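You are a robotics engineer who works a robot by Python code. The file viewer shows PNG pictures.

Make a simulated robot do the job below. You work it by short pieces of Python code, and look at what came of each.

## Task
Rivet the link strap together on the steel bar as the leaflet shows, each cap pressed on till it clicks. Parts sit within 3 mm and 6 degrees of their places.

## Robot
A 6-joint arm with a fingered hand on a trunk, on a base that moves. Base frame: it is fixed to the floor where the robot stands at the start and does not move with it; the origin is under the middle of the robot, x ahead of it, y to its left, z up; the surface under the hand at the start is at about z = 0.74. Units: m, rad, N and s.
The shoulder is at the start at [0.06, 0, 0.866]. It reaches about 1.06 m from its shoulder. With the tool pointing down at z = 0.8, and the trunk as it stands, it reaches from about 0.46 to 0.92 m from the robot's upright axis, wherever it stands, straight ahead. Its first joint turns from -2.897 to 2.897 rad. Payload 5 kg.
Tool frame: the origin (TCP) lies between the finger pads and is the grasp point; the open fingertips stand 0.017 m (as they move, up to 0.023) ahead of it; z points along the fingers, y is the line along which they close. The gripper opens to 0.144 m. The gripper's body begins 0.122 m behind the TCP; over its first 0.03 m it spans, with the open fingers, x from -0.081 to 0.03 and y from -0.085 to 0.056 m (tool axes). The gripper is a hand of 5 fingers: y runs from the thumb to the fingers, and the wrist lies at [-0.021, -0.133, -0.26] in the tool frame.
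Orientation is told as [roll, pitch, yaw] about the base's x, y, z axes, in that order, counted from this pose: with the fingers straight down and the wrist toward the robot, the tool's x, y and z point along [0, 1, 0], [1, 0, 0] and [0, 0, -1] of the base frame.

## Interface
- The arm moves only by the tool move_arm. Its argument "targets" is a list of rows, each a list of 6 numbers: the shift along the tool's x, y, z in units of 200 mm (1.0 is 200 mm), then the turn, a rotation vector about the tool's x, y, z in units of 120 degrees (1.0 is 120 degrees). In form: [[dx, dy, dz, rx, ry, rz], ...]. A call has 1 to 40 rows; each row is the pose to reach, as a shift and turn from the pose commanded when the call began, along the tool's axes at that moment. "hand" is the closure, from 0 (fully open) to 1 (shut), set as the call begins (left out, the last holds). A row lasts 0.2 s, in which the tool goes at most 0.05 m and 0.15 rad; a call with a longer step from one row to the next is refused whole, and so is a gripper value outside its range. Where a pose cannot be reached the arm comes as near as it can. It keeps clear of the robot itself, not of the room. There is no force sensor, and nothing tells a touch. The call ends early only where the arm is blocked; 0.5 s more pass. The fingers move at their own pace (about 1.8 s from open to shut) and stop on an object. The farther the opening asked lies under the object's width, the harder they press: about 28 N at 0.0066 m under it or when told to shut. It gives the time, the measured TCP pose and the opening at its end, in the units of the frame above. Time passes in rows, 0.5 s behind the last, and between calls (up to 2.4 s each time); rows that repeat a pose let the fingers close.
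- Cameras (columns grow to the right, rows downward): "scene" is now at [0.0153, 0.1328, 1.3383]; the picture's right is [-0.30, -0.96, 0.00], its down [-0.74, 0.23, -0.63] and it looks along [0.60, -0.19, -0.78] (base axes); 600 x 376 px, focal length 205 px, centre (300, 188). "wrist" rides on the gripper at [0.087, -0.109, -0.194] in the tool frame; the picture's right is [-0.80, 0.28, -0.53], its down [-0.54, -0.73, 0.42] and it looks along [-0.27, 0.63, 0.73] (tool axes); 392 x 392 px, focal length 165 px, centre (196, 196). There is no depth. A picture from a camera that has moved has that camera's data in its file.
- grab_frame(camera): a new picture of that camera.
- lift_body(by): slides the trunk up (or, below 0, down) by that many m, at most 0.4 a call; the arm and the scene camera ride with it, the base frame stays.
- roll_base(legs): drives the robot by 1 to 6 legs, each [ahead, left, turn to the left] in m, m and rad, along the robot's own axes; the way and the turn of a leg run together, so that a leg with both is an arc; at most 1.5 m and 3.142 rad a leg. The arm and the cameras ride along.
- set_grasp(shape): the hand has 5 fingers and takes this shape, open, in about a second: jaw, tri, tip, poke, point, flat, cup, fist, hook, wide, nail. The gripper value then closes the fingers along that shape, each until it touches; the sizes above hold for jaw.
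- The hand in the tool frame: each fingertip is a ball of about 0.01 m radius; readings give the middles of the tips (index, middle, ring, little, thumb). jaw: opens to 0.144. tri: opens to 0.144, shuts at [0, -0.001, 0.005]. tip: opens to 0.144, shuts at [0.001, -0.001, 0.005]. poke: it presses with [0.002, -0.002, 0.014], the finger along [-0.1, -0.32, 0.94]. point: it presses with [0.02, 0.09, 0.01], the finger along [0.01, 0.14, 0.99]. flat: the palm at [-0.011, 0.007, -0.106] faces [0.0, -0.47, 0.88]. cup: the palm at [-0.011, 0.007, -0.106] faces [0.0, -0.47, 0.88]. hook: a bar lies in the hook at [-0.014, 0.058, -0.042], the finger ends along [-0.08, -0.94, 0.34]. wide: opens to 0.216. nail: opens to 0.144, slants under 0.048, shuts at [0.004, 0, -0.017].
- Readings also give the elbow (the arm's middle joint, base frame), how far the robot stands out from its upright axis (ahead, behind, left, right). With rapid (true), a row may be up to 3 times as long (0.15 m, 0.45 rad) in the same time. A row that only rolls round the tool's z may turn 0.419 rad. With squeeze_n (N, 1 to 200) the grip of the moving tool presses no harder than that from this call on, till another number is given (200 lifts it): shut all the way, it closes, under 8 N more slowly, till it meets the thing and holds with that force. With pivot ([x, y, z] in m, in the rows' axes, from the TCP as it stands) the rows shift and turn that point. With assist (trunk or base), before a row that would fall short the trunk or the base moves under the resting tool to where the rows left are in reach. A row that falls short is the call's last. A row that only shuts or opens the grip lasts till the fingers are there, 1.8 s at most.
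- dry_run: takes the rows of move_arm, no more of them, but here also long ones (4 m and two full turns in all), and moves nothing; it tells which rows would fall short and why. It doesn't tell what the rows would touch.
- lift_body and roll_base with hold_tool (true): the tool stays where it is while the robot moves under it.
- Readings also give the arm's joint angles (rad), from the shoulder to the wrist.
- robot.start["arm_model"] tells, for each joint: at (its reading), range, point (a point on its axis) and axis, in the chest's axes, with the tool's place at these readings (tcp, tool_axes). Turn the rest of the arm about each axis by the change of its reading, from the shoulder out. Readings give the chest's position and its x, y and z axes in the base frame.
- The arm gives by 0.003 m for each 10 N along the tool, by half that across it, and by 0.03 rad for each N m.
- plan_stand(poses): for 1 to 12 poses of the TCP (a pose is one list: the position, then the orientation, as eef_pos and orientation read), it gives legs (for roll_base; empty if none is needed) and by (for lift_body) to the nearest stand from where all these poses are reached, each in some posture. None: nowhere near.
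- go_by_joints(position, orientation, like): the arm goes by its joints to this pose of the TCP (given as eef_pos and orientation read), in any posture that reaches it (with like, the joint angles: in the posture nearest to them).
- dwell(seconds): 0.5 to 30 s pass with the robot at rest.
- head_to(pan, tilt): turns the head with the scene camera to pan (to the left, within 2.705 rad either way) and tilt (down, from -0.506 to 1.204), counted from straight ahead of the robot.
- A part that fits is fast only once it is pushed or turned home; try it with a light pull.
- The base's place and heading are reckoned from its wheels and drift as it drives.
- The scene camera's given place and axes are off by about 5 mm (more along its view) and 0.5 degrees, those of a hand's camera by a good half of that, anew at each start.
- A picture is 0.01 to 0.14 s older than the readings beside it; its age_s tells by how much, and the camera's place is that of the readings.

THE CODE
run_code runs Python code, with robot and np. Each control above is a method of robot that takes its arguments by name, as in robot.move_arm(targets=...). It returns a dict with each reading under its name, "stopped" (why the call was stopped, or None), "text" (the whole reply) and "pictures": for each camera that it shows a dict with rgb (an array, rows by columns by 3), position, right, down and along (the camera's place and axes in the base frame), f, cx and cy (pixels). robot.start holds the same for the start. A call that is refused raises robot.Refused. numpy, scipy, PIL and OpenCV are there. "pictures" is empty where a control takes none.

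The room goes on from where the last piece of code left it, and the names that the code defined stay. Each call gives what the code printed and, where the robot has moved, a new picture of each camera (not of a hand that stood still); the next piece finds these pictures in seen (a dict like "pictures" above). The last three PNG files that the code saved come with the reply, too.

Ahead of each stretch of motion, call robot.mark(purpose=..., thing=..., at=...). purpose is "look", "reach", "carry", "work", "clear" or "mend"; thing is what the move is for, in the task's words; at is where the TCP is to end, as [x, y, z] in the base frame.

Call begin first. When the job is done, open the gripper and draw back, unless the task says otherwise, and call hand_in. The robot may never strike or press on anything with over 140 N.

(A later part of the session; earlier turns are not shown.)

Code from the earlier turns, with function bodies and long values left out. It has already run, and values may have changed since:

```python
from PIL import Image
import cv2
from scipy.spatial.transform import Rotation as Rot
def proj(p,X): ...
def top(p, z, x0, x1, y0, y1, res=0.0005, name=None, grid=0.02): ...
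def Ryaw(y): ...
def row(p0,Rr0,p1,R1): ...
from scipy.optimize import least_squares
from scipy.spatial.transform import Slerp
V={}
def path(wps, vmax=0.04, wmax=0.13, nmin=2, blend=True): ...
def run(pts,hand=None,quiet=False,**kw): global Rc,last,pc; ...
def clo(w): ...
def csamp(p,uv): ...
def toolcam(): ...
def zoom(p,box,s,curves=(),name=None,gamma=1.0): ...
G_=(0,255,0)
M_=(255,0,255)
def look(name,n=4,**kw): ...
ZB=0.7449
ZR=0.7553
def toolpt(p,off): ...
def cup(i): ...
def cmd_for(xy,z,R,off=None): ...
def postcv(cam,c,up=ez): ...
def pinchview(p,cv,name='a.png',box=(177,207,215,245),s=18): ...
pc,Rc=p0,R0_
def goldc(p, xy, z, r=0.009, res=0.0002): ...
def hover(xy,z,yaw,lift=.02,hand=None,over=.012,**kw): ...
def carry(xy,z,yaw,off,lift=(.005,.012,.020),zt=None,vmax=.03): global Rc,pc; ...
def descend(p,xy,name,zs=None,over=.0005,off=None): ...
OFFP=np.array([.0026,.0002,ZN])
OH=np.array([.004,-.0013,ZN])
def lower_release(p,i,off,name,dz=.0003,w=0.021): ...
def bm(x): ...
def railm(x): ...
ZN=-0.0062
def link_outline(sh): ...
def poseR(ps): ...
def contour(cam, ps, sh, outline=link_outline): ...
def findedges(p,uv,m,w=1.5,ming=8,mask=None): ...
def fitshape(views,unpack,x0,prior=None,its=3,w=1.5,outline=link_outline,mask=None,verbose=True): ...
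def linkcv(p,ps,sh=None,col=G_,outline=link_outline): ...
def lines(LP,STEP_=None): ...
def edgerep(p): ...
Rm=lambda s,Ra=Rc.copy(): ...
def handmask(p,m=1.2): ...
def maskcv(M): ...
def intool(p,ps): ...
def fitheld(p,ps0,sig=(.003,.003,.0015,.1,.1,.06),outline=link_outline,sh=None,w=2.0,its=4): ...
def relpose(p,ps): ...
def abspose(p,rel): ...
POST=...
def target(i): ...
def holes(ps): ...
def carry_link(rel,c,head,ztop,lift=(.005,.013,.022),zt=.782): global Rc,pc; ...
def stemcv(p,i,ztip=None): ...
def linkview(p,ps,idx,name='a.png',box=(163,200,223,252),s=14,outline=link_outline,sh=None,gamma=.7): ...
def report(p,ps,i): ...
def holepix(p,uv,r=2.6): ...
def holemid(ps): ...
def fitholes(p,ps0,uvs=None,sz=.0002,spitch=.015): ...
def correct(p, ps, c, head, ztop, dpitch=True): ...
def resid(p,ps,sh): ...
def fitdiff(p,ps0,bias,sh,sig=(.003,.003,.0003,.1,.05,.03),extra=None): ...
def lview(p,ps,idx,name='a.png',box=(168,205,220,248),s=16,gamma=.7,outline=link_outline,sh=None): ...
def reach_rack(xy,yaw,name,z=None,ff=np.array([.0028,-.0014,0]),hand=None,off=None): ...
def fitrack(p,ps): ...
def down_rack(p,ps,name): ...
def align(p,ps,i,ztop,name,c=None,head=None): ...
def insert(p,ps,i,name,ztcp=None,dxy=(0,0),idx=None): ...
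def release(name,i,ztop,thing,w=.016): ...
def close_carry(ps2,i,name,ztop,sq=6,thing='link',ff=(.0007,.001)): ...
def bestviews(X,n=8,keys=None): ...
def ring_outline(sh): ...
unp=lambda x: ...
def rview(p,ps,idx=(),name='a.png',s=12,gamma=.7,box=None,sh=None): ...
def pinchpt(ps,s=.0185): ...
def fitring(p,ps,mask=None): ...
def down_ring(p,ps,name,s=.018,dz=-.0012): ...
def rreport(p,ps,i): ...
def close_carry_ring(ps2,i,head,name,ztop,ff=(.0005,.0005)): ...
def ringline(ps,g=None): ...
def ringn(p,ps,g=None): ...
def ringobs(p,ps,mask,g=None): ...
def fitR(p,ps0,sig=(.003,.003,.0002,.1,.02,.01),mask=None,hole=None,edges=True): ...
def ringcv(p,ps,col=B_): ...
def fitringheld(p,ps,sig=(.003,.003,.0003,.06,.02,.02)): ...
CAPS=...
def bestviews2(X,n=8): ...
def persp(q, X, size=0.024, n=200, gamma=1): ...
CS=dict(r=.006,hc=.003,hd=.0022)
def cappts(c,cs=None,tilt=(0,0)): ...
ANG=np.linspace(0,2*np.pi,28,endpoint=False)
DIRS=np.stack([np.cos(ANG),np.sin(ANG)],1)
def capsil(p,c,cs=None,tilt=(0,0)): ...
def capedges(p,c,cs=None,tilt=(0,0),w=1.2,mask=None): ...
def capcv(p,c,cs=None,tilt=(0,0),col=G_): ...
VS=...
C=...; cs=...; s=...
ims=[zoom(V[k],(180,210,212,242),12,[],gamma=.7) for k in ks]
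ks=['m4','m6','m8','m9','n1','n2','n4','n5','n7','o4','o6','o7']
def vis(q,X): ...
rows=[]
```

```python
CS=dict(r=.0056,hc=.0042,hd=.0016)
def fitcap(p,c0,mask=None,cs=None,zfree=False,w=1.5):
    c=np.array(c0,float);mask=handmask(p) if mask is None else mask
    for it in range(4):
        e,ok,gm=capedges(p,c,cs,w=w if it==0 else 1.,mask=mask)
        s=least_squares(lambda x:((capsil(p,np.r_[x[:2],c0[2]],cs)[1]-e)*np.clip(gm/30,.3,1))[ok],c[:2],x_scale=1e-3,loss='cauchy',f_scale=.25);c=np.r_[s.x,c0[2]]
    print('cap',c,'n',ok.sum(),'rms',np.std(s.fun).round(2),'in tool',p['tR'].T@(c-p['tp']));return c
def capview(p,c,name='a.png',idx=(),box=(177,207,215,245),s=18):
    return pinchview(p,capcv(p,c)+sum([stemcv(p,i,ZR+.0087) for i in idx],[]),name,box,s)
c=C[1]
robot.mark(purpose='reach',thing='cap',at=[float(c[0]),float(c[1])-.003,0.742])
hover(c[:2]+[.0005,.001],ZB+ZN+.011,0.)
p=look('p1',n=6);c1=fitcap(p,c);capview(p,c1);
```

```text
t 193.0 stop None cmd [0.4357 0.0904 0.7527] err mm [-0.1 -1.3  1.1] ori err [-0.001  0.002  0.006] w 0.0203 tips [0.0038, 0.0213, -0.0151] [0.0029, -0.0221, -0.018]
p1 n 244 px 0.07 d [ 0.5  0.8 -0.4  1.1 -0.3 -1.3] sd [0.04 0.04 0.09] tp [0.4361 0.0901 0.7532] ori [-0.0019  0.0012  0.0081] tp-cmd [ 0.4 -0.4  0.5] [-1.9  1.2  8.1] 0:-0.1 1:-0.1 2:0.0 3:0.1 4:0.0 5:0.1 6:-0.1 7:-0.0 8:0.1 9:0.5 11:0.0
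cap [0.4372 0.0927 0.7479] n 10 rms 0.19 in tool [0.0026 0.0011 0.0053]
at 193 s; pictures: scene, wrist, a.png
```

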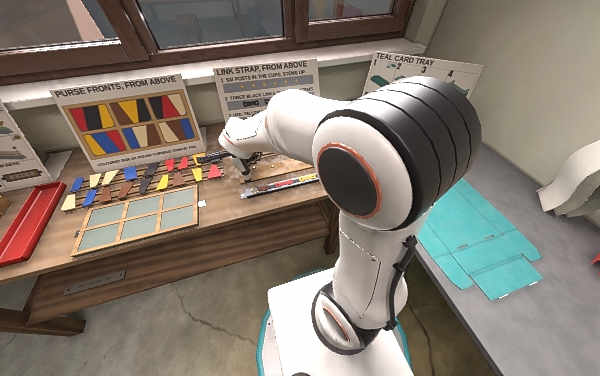

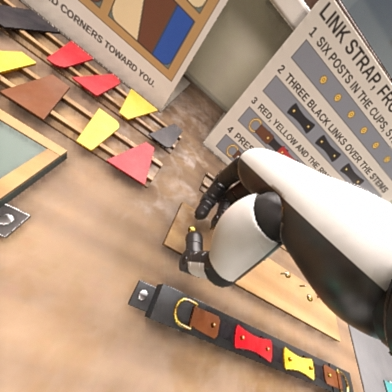

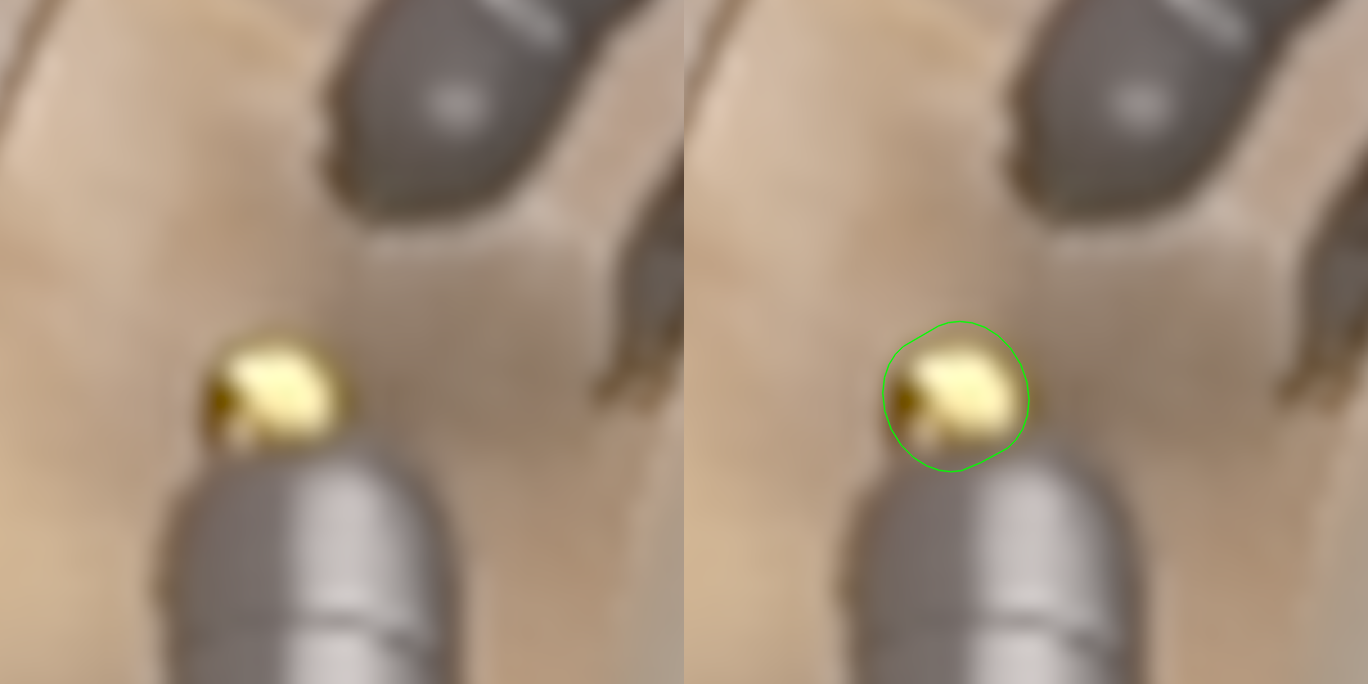

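```python
p=descend(p,np.array([.4359,.0923]),'p2',off=np.array([.0030,-.0005,-.0054]))
c1=fitcap(p,np.r_[.4357,.0922,ZB]);print(goldc(p,c1[:2],ZB+.0024,r=.008));capview(p,c1)
Image.fromarray(np.vstack([top(V[k],ZR+.0046,.322,.360,-.26,.10,.0002,None,.01) for k in ['p1','p2']]+[top(p,ZR+.0046,.322,.360,-.08,.10,.0001,None,.01)])).save('b.png')
```

```text
t 194.3 stop None cmd [0.436  0.0896 0.7407] err mm [ 0.  -1.1  1. ] ori err [ 0.    -0.002  0.009] w 0.0207 tips [0.0034, 0.0211, -0.0166] [0.0029, -0.0221, -0.018]
p2 n 247 px 0.08 d [ 0.8  0.  -0.2  1.1  0.5  0.3] sd [0.03 0.04 0.1 ] tp [0.4369 0.0893 0.7419] ori [-0.0006 -0.0012  0.0072] tp-cmd [ 0.9 -0.3  1.3] [-0.6 -1.2  7.2] 0:-0.1 1:-0.1 2:0.0 4:-0.1 5:0.1 6:-0.1 8:0.3 9:0.2 11:-0.0
part in tool [ 0.003 -0.001 -0.006]
cap [0.4357 0.0925 0.7479] n 9 rms 0.07 in tool [ 0.0032 -0.0011 -0.006 ]
[0.4377 0.0918]
at 194 s; pictures: scene, wrist, a.png, b.png
```

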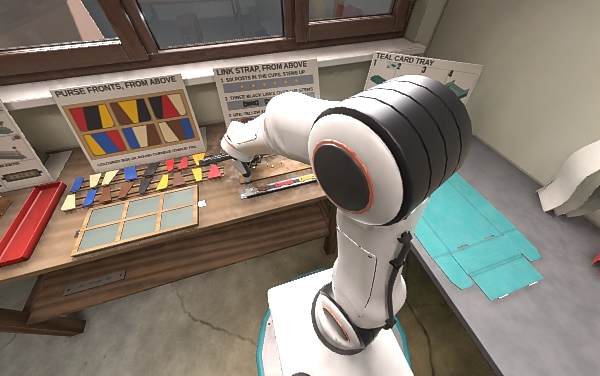

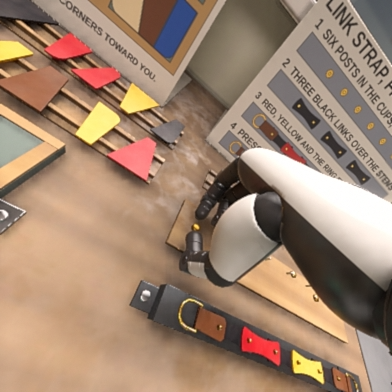

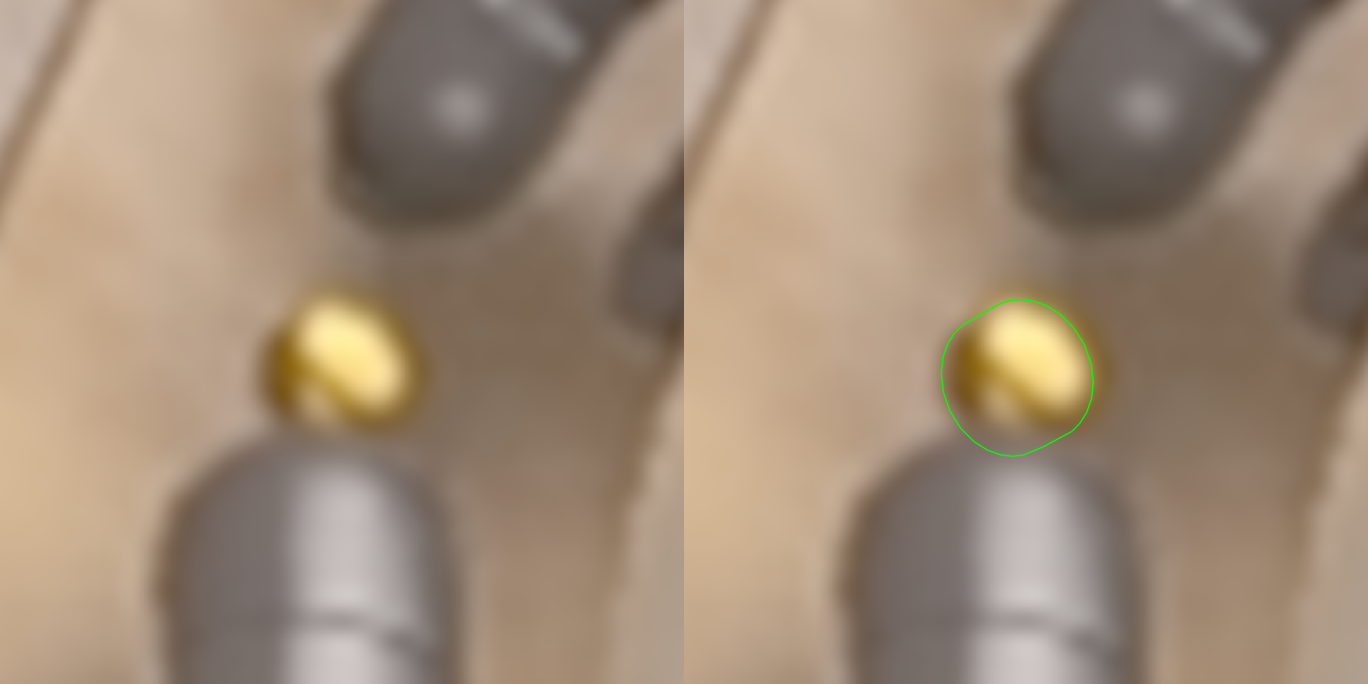

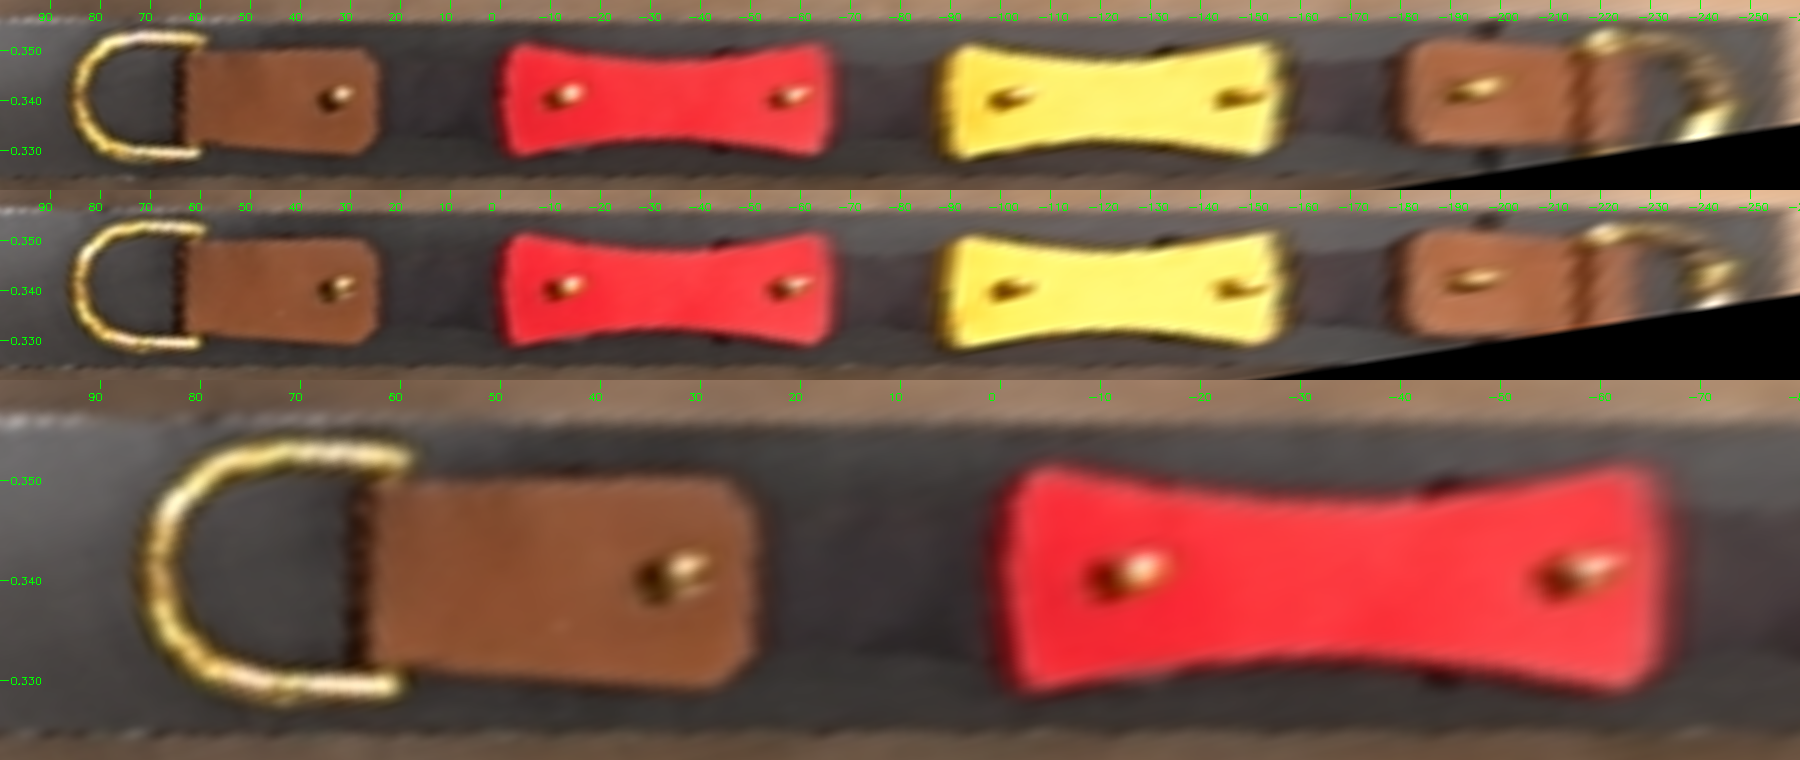

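```python
r=run([(pc,Rc)]*3,hand=1,squeeze_n=5)
p=look('p3',n=10);capview(p,c1,box=(182,212,208,238),s=26);print(r['width'])
```

```text
t 196.2 stop None cmd [0.436  0.0896 0.7407] err mm [-0.4 -0.7  0.5] ori err [-0.002 -0.     0.009] w 0.0049 tips [0.0046, 0.0107, -0.016] [0.0021, -0.0151, -0.0163]
p3 n 245 px 0.08 d [ 0.8  0.1 -0.3  1.2  0.3  0.5] sd [0.04 0.04 0.09] tp [0.4364 0.0898 0.7414] ori [-0.0014 -0.0004  0.0074] tp-cmd [0.4 0.1 0.7] [-1.4 -0.4  7.4] 0:-0.1 1:-0.0 2:0.1 4:0.0 5:0.1 6:-0.0 8:0.1 9:-0.1 11:0.0
0.0049
at 196 s; pictures: scene, wrist, a.png
```

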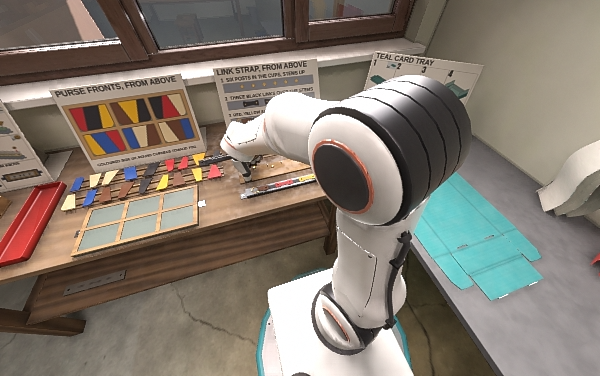

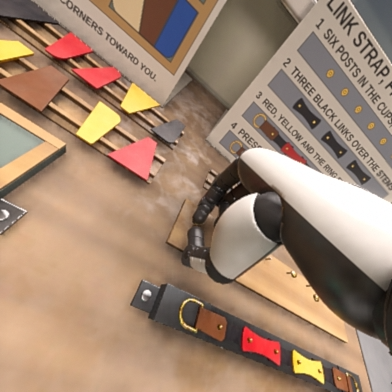

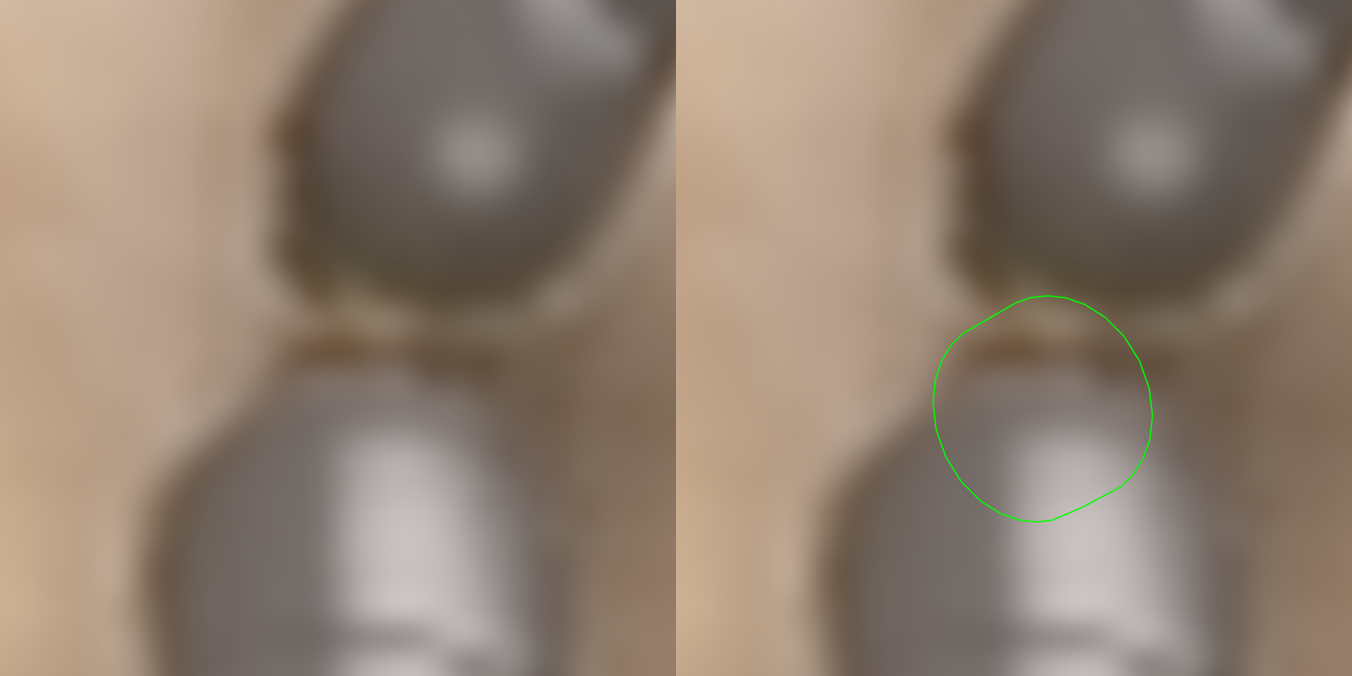

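```python
print(OFFP,OH,ZR)
ZL=ZR+.0046;STEM={1:np.array([.3406,.0335]),2:np.array([.3408,-.0117]),3:np.array([.3405,-.0566]),4:np.array([.3404,-.1014]),5:np.array([.3406,-.1463]),6:np.array([.3420,-.1918])}
OC=np.array([.0030,-.0027,-.0065])
robot.mark(purpose='carry',thing='cap',at=[.3433,.0305,.756])
carry(STEM[1]+[.0004,.0012],ZL-.0065+.0085,0.,OC,zt=ZR+.018)
p=look('p4',n=16);c=toolpt(p,OC);print('cap-stem mm',(c-np.r_[STEM[1],ZL])*1e3)
capview(p,c,idx=(1,),box=(182,212,208,238),s=26);
```

```text
[ 0.0026  0.0002 -0.0054] [ 0.004  -0.0013 -0.0054] 0.7566550510060576
t 198.5 stop None cmd [0.3437 0.0317 0.7633] err mm [-2.4 -1.7  1.2] ori err [ 0.    -0.002  0.009] w 0.005 tips [0.0046, 0.0107, -0.016] [0.0028, -0.0139, -0.0171]
p4 n 408 px 0.07 d [-0.5  0.6  0.   1.1 -0.4 -0.5] sd [0.08 0.06 0.12] tp [0.3418 0.031  0.7635] ori [-0.0004 -0.0027  0.007 ] tp-cmd [-1.9 -0.7  0.3] [-0.4 -2.7  7. ] 0:0.2 1:-0.2 2:0.1 4:0.1 5:0.0 6:-0.0 7:0.1 8:-0.0 9:-0.1 10:-0.2 11:-0.0 12:0.1 14:0.2
cap-stem mm [-1.5237  0.4763  8.7473]
at 198 s; pictures: scene, wrist, a.png
```

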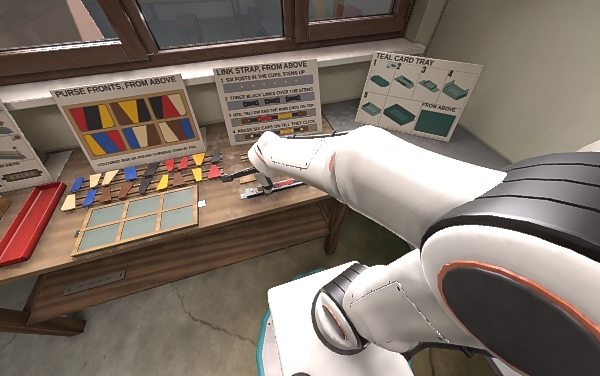

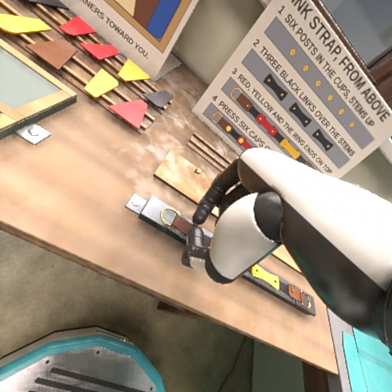

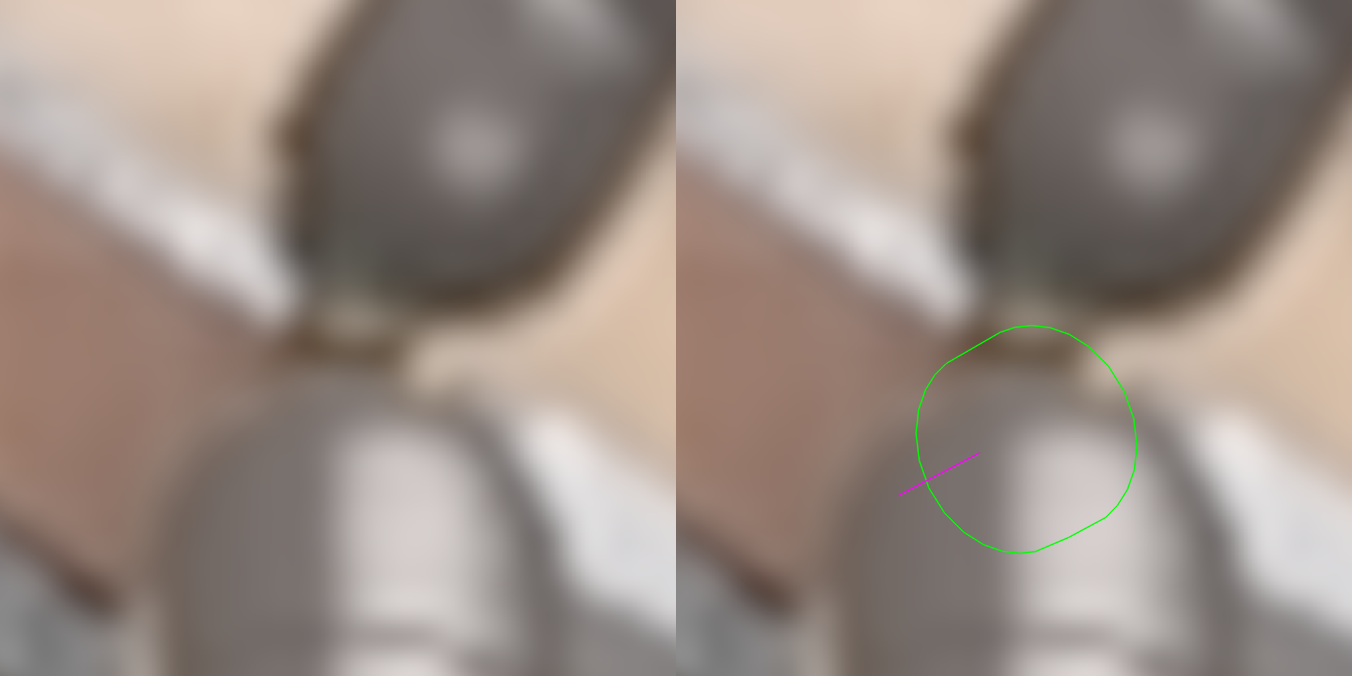

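```python
def fshift(q,ref,c,r,init=(0,0)):
    g=np.arange(-r,r+.01,.5);G=np.stack(np.meshgrid(g,g),-1).reshape(-1,2);G=G[np.hypot(*G.T)<=r]+c
    T=csamp(ref,G).mean(-1);best=None
    def f(x):
        I=csamp(q,G+x).mean(-1);A=np.c_[I,np.ones_like(I)];return A@np.linalg.lstsq(A,T,rcond=None)[0]-T
    for dx in np.arange(-2,2.1,.5):
        for dy in np.arange(-5,5.1,.5):
            e=np.sum(f(np.array([dx,dy]))**2)
            if best is None or e<best[0]: best=(e,dx,dy)
    s=least_squares(f,best[1:],diff_step=None,x_scale=.1);return s.x,np.std(s.fun)
def circfit(q,c,r0,a0,a1):
    a=np.deg2rad(np.linspace(a0,a1,25));m=np.stack([np.cos(a),np.sin(a)],1);c=np.array(c,float)
    for it in range(4):
        e,ok,gm=findedges(q,c+m*r0,m,1.5,mask=np.zeros((392,392),np.uint8))
        s=least_squares(lambda x:(np.linalg.norm(e-x,axis=1)-r0)[ok],c,loss='cauchy',f_scale=.2);c=s.x
    return c
tc=toolcam()
for k in ['h6','i5','j5','k5','k7','m4','m5','m6','n4','n5','o4','o5','b4','c4','e4','f4','g4','d4','p3','p4']:
    q=V[k];ft=np.array(q['r']['fingertips'])
    a,ea=fshift(q,V['p4'],np.array([201,215.]),6.);b,eb=fshift(q,V['p4'],np.array([196.5,234.]),6.5)
    J=np.array([[-.564,.2],[-.347,-.6]])
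    print(k,'idx px',a.round(2),round(ea,1),'mm',np.linalg.solve(J,a).round(2),'read',(ft[0]*1e3).round(1),'| th px',b.round(2),round(eb,1),'mm',np.linalg.solve(J*1.08,b).round(2),'read',(ft[4]*1e3).round(1),q['r']['width'])
```

```text
h6 idx px [ 0.53 -1.44] 5.0 mm [-0.08  2.44] read [  3.7  14.9 -15.6] | th px [-0.62  0.22] 6.0 mm [ 0.74 -0.76] read [  3.3 -16.1 -18.3] 0.008
i5 idx px [ 0.23 -0.83] 6.4 mm [0.06 1.35] read [  4.8  13.7 -15.9] | th px [-0.2   1.22] 7.6 mm [-0.27 -1.72] read [  2.5 -16.4 -17.4] 0.0073
j5 idx px [ 0.2  -0.22] 3.1 mm [-0.19  0.47] read [  5.2  12.  -15.1] | th px [-0.04  0.71] 7.0 mm [-0.27 -0.93] read [  2.6 -16.4 -17.5] 0.0061
k5 idx px [ 0.52 -1.01] 3.7 mm [-0.26  1.84] read [  4.   13.1 -16.2] | th px [ 0.09 -0.  ] 3.7 mm [-0.13  0.08] read [  3.2 -14.8 -18.3] 0.0074
k7 idx px [ 0.29 -1.08] 3.9 mm [0.11 1.73] read [  4.1  12.9 -16.1] | th px [0.48 0.22] 5.9 mm [-0.76  0.1 ] read [  3.2 -14.8 -18.3] 0.0078
m4 idx px [ 0.22 -1.03] 4.1 mm [0.19 1.6 ] read [  4.7  14.5 -15.2] | th px [-0.1   0.83] 6.5 mm [-0.24 -1.14] read [  3.4 -16.1 -17.1] 0.0067
m5 idx px [ 0.25 -1.05] 4.1 mm [0.14 1.66] read [  4.7  14.5 -15.2] | th px [-0.13  0.87] 6.4 mm [-0.22 -1.21] read [  3.4 -16.1 -17.1] 0.0067
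m6 idx px [ 0.28 -1.04] 3.9 mm [0.1  1.67] read [  4.7  14.5 -15.2] | th px [-0.15  0.89] 6.0 mm [-0.2  -1.26] read [  3.4 -16.1 -17.1] 0.0067
n4 idx px [ 0.77 -2.37] 5.2 mm [0.02 3.93] read [  3.9  16.3 -15. ] | th px [-0.23  1.39] 11.3 mm [-0.32 -1.96] read [  2.2 -17.4 -17.4] 0.0113
n5 idx px [ 0.75 -2.37] 3.9 mm [0.06 3.92] read [  3.9  16.3 -15. ] | th px [-0.26  1.56] 8.8 mm [-0.36 -2.2 ] read [  2.2 -17.4 -17.4] 0.0113
o4 idx px [ 0.78 -1.51] 3.3 mm [-0.41  2.76] read [  3.9  15.4 -14.6] | th px [-0.91  1.84] 4.3 mm [ 0.4  -3.08] read [  4.6 -18.1 -17.7] 0.0098
o5 idx px [ 0.8 -1.5] 3.2 mm [-0.44  2.76] read [  3.9  15.4 -14.6] | th px [-0.94  1.85] 4.4 mm [ 0.44 -3.11] read [  4.6 -18.1 -17.7] 0.0098
b4 idx px [-0.23  0.06] 4.0 mm [ 0.31 -0.28] read [  4.9  10.4 -14.9] | th px [ 0.5  -1.09] 4.6 mm [-0.18  1.78] read [  3.1 -14.5 -18.3] 0.0031
c4 idx px [-0.    0.19] 5.0 mm [-0.09 -0.26] read [  5.   11.8 -15.7] | th px [ 0.22 -0.19] 5.1 mm [-0.21  0.42] read [  2.5 -14.8 -17.8] 0.0044
e4 idx px [-0.37  0.39] 6.3 mm [ 0.35 -0.85] read [  5.2  10.7 -15.1] | th px [-0.35 -0.08] 7.8 mm [ 0.51 -0.17] read [  2.5 -14.8 -16.6] 0.0032
f4 idx px [-0.36  0.41] 6.7 mm [ 0.32 -0.88] read [  4.9  11.2 -15.6] | th px [ 0.26 -0.3 ] 9.1 mm [-0.22  0.58] read [  3.4 -15.1 -16.8] 0.0027
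g4 idx px [-0.65  0.21] 9.4 mm [ 0.85 -0.84] read [  5.2  10.9 -16.4] | th px [-0.33 -0.51] 9.3 mm [0.68 0.39] read [  2.7 -14.1 -17.7] 0.0048
d4 idx px [-1.23  2.44] 6.7 mm [ 0.61 -4.41] read [  4.4   6.8 -15.2] | th px [ 1.5 -3.2] 7.7 mm [-0.58  5.27] read [  3.5 -10.1 -18.1] 0.0003
p3 idx px [-0.05  0.18] 2.6 mm [-0.01 -0.3 ] read [  4.6  10.7 -16. ] | th px [-0.01  0.24] 6.1 mm [-0.09 -0.32] read [  2.1 -15.1 -16.3] 0.0049
p4 idx px [0. 0.] 0.0 mm [-0. -0.] read [  4.6  10.7 -16. ] | th px [0. 0.] 0.0 mm [-0. -0.] read [  2.8 -13.9 -17.1] 0.005
at 198 s; pictures: none, as the robot has not moved
```

```python
OC=np.array([.0037,-.0024,-.0065])
def caperr(p,i,oc=None):
    e=(toolpt(p,OC if oc is None else oc)-np.r_[STEM[i],ZL]);print('cap-stem mm',(e*1e3).round(2));return e
def fingers(q,ref):
    a,ea=fshift(q,ref,np.array([201,215.]),6.);b,eb=fshift(q,ref,np.array([196.5,234.]),6.5);J=np.array([[-.564,.2],[-.347,-.6]])
    a,b=np.linalg.solve(J,a),np.linalg.solve(J*1.08,b);print('index mm',a.round(2),'thumb mm',b.round(2));return a,b
def capto(p,i,h,name,gain=.85,n=8,oc=None):
    e=toolpt(p,OC if oc is None else oc)-np.r_[STEM[i],ZL+h];t=pc-e*[gain,gain,1]
    run([(np.r_[t[:2],pc[2]*.6+t[2]*.4],Rc),(t,Rc)]);q=look(name,n=n);caperr(q,i,oc);return q
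p=capto(p,1,.0055,'p5');fingers(p,V['p4']);capview(p,toolpt(p,OC),idx=(1,),box=(182,212,208,238),s=26);
```

```text
t 199.1 stop None cmd [0.3447 0.0307 0.76  ] err mm [-1.8  0.3  0.7] ori err [0.    0.    0.009] w 0.005 tips [0.0046, 0.0107, -0.016] [0.0028, -0.0139, -0.0171]
p5 n 406 px 0.07 d [-0.3 -0.1 -1.   0.9 -0.2  0.6] sd [0.08 0.05 0.12] tp [0.3434 0.0305 0.7603] ori [-0.0008 -0.      0.0066] tp-cmd [-1.3 -0.2  0.3] [-0.8 -0.   6.6] 0:0.2 1:-0.2 2:0.1 4:0.1 5:0.1 6:0.0 7:0.1 8:-0.0 9:-0.1 10:-0.3 11:-0.0 12:0.1 14:0.2
cap-stem mm [0.37 0.71 5.59]
index mm [ 0.03 -0.02] thumb mm [0.01 0.03]
at 199 s; pictures: scene, wrist, a.png
```

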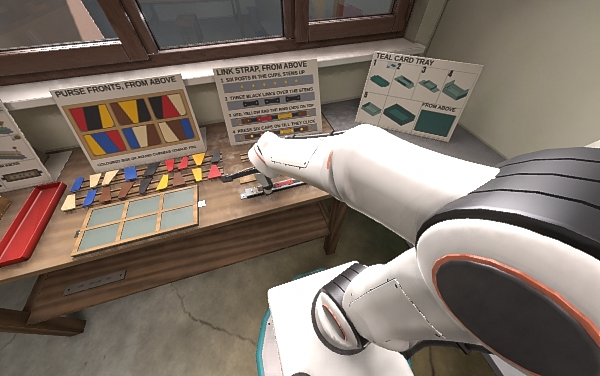

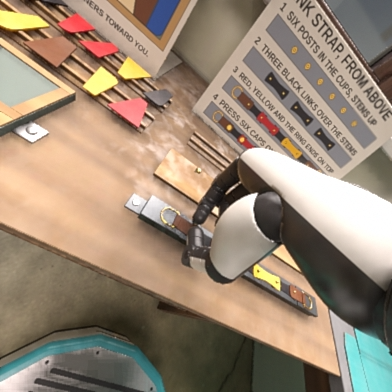

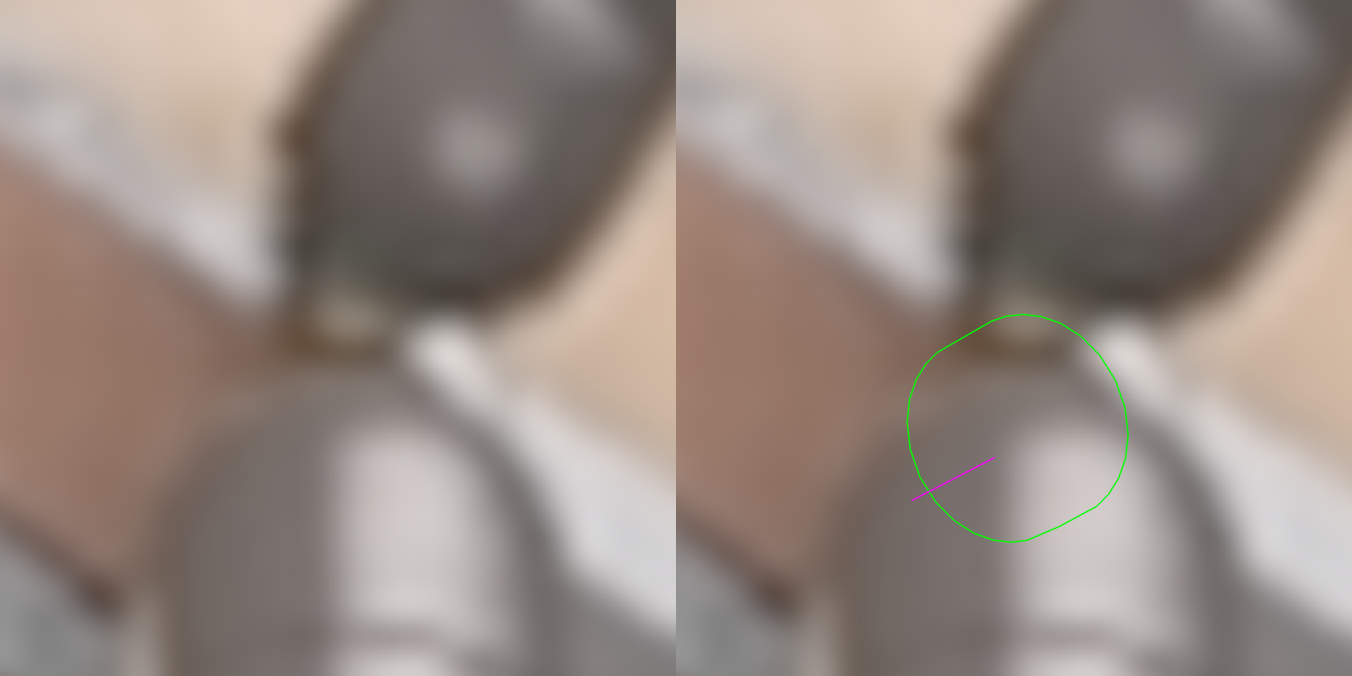

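```python
p=capto(p,1,.0025,'p6');fingers(p,V['p4']);capview(p,toolpt(p,OC),idx=(1,),box=(182,212,208,238),s=26);
```

```text
t 199.8 stop None cmd [0.3444 0.0301 0.7569] err mm [-0.8 -0.2  0.7] ori err [0.    0.    0.009] w 0.005 tips [0.0046, 0.0107, -0.016] [0.0028, -0.0139, -0.0171]
p6 n 405 px 0.07 d [-0.7 -0.5  0.3  0.3 -0.3 -0.5] sd [0.08 0.05 0.12] tp [0.3436 0.0294 0.7573] ori [-0.0012 -0.0004  0.0072] tp-cmd [-0.9 -0.7  0.4] [-1.2 -0.4  7.2] 0:0.1 1:-0.2 2:0.1 4:0.1 5:0.0 6:-0.1 7:0.1 8:-0.1 9:-0.1 10:-0.2 11:-0.1 12:0.1 14:0.2
cap-stem mm [ 0.54 -0.38  2.54]
index mm [ 0.04 -0.01] thumb mm [-0.03 -0.03]
at 200 s; pictures: scene, wrist, a.png
```

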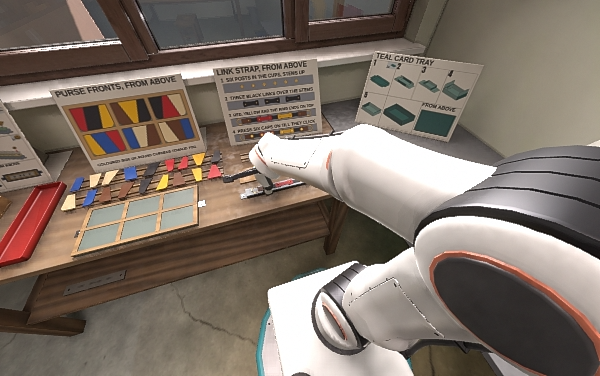

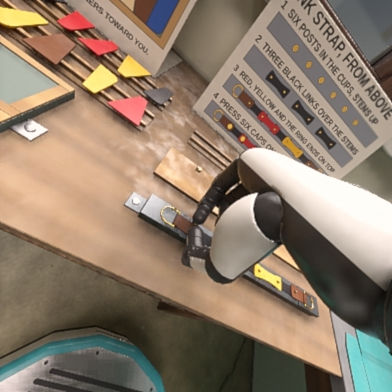

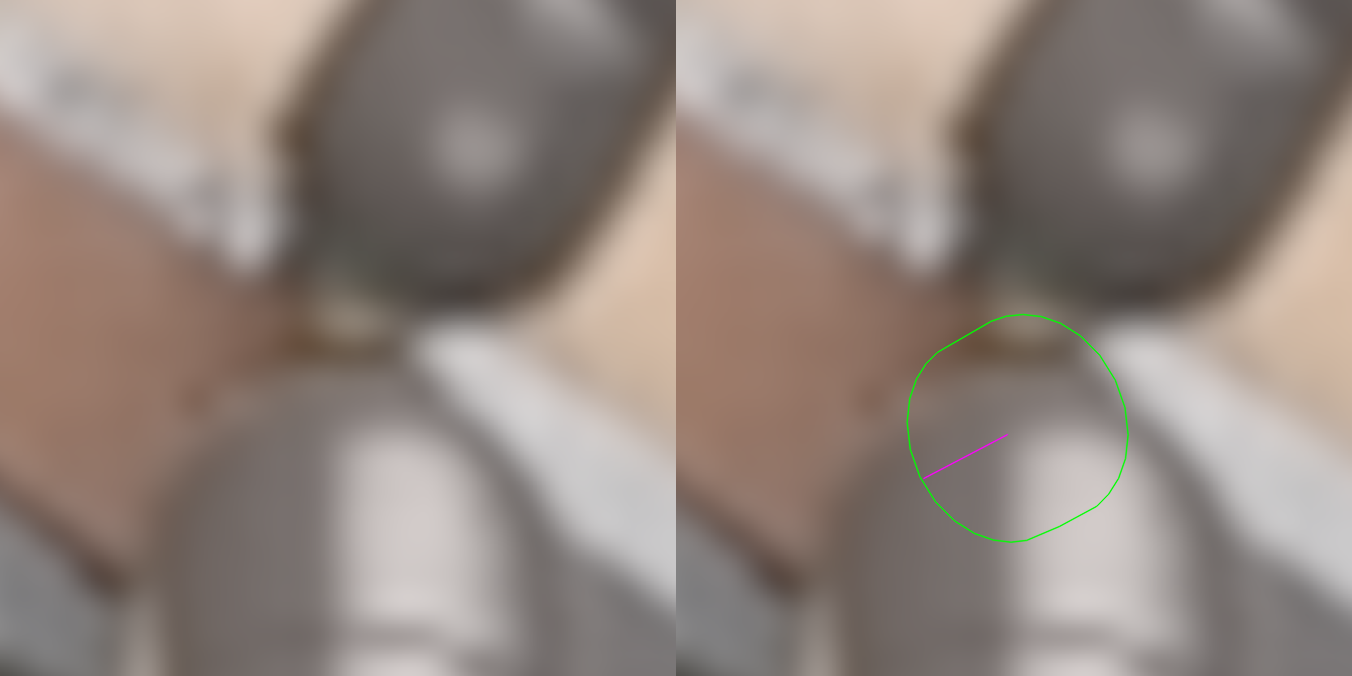

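```python
run([(pc+[-.0003,.0001,-.001],Rc),(pc+[-.0004,.0002,-.002],Rc)])
p=look('p7',n=8);caperr(p,1);fingers(p,V['p4']);capview(p,toolpt(p,OC),idx=(1,),box=(182,212,208,238),s=26);
```

```text
t 200.5 stop None cmd [0.344  0.0303 0.7549] err mm [-0.7 -0.5  1.2] ori err [-0.002 -0.     0.009] w 0.005 tips [0.0046, 0.0107, -0.016] [0.0028, -0.0139, -0.0171]
p7 n 407 px 0.07 d [ 0.9 -0.8  0.4 -2.  -0.4 -1. ] sd [0.08 0.05 0.12] tp [0.3438 0.0298 0.7557] ori [-0.0014 -0.0001  0.0073] tp-cmd [-0.2 -0.5  0.8] [-1.4 -0.1  7.3] 0:0.2 1:-0.2 2:0.1 4:0.2 5:0.0 6:-0.0 7:0.1 8:-0.0 9:-0.1 10:-0.2 11:-0.1 12:0.1 14:0.2
cap-stem mm [ 0.75 -0.02  0.94]
index mm [ 0.07 -0.03] thumb mm [-0.04  0.02]
at 200 s; pictures: scene, wrist, a.png
```

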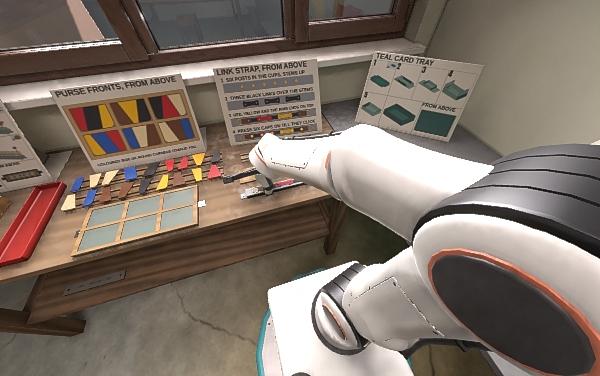

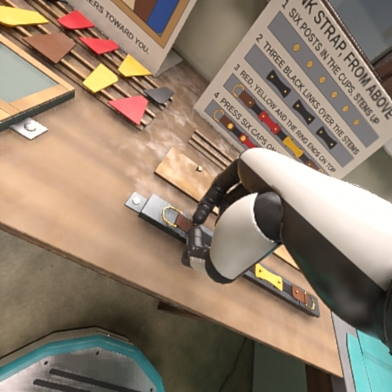

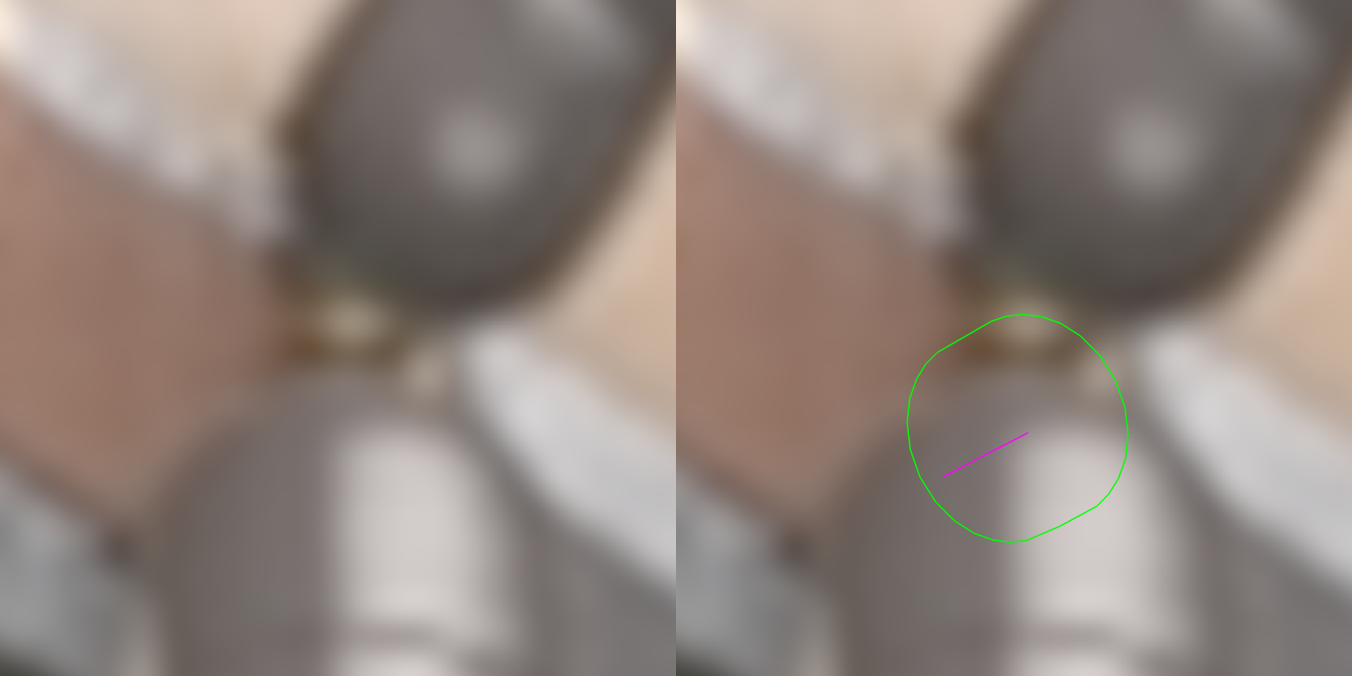

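```python
robot.mark(purpose='clear',thing='cap',at=[float(v) for v in pc+[0,0,.018]])
run([(pc,Rc)],hand=clo(.021))
p=look('p8',n=12)
im=np.vstack([capview(p,np.r_[STEM[1],ZL+h],None,idx=(1,),box=(180,212,210,238),s=24) for h in (0,.002)]);Image.fromarray(im).save('a.png')
```

```text
t 202.0 stop None cmd [0.344  0.0303 0.7549] err mm [-0.7 -0.6  1.4] ori err [0.    0.    0.009] w 0.0212 tips [0.0039, 0.0208, -0.0158] [0.0035, -0.0223, -0.0175]
p8 n 409 px 0.08 d [ 0.9 -0.8  0.4 -2.  -0.4 -1. ] sd [0.08 0.05 0.11] tp [0.3438 0.0297 0.7559] ori [-0.001  -0.0006  0.0071] tp-cmd [-0.2 -0.6  1. ] [-1.  -0.6  7.1] 0:0.1 1:-0.2 2:0.1 4:0.1 5:0.1 6:-0.0 7:0.1 8:-0.0 9:-0.1 10:-0.2 11:0.0 12:0.1 14:0.2
at 202 s; pictures: scene, wrist, a.png
```

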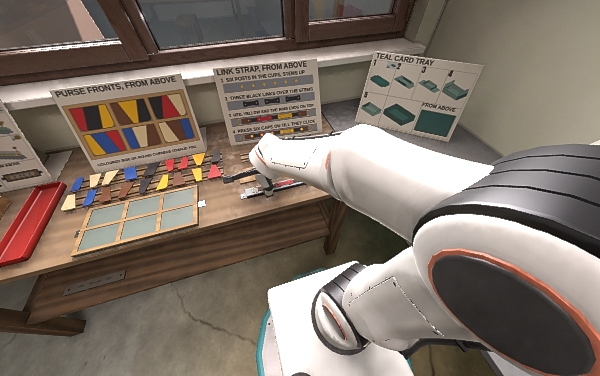

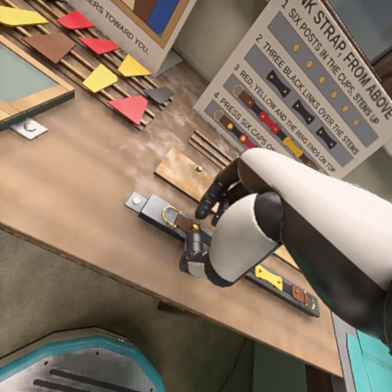

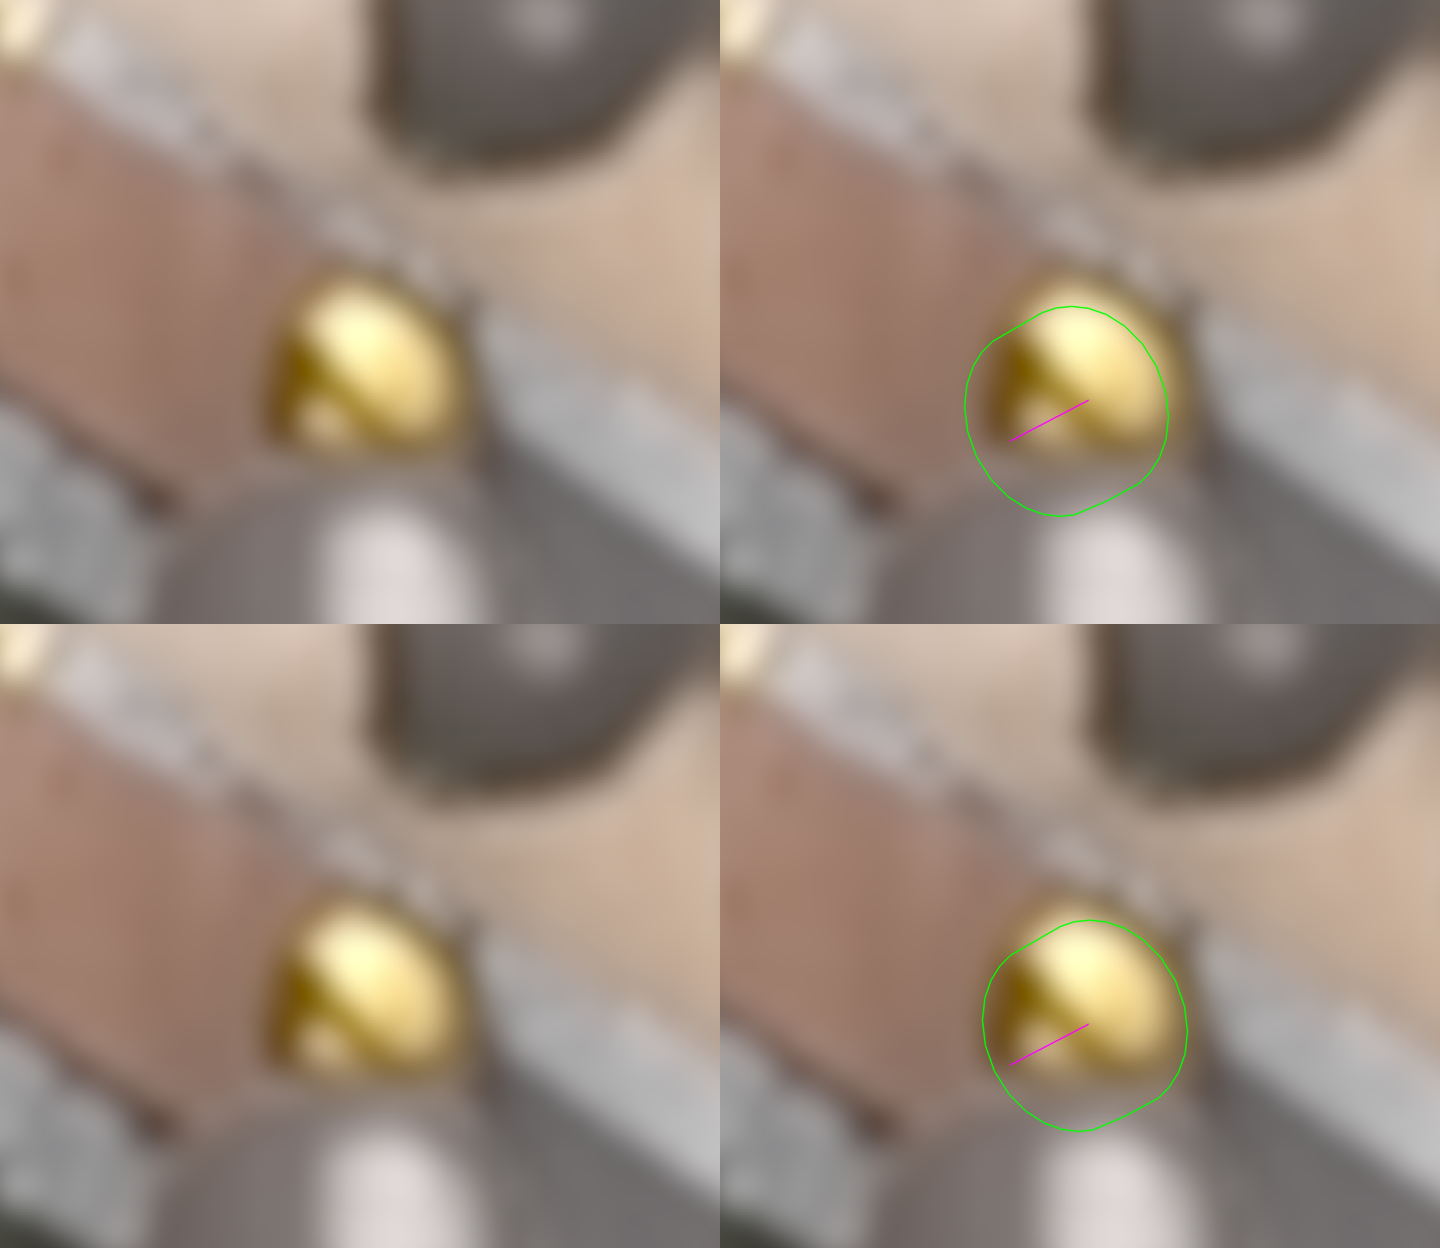

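```python
def hover2(xy,z,yaw,lift=.016,over=.010,hand=None,off=np.array([.003,-.0005,-.0054]),vmax=.035):
    R=Ryaw(yaw);t=cmd_for(xy,z,R,off);a=pc+[0,0,lift];zt=max(a[2]+.003,t[2]+over)
    Rm=lambda s,Ra=Rc.copy():Slerp([0,1],Rot.from_matrix(np.array([Ra,R])))(s).as_matrix()
    pts=path([(a,Rc),(np.r_[a[:2]*.85+t[:2]*.15,zt+.002],Rm(.15)),(np.r_[a[:2]*.06+t[:2]*.94,t[2]+over],Rm(.96)),(t,R)],vmax=vmax)
    if np.linalg.norm(pts[0][0][:2]-pc[:2])>.001 or pts[0][0][2]-pc[2]>.012: pts=[(pc+[0,0,.009],Rc)]+pts
    d=robot.dry_run(targets=[row(pc,Rc,*x) for x in pts]);assert 'every row' in d['text'],d['text']
    return run(pts,hand=hand)
c=C[2]
robot.mark(purpose='reach',thing='cap',at=[float(c[0])-.003,float(c[1])+.001,0.742])
hover2(c[:2]+[.002,0],ZB+ZN+.016,np.deg2rad(-120))
p=look('q1',n=8);c2=fitcap(p,c)
PIN={i+1:np.array([.4562,.061-.056*i]) for i in range(6)}
def pincv(p,i): return [(proj(p,np.array([np.r_[PIN[i],ZB],np.r_[PIN[i],ZB+.012]])),M_)]
pinchview(p,capcv(p,c)+pincv(p,1));
Image.fromarray(np.hstack([persp(p,np.r_[STEM[1],ZL+.003],.04,500,.7),persp(p,np.r_[STEM[2],ZL+.003],.04,500,.7)])).save('b.png')
```

```text
t 207.0 stop None cmd [0.4614 0.0588 0.7577] err mm [-1.3 -2.2  2.9] ori err [ 0.0004 -0.0014  0.0074] w 0.0212 tips [0.0039, 0.0208, -0.0158] [0.0035, -0.0223, -0.0175]
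q1 n 108 px 0.17 d [-1.1  0.3  0.1  0.9  1.9  1. ] sd [0.04 0.09 0.1 ] tp [0.4575 0.0594 0.7593] ori [-0.0012 -0.0015 -2.0874] tp-cmd [-3.9  0.7  1.6] [-0.7  1.8  6.9] 0:0.0 1:-0.1 3:0.1 4:-0.2 5:0.4 7:-0.0 10:-0.0 12:-0.2 13:0.1 14:-0.2 15:0.2
cap [0.4628 0.0577 0.7479] n 19 rms 0.19 in tool [ 0.0054 -0.0011  0.0114]
at 207 s; pictures: scene, wrist, a.png, b.png
```

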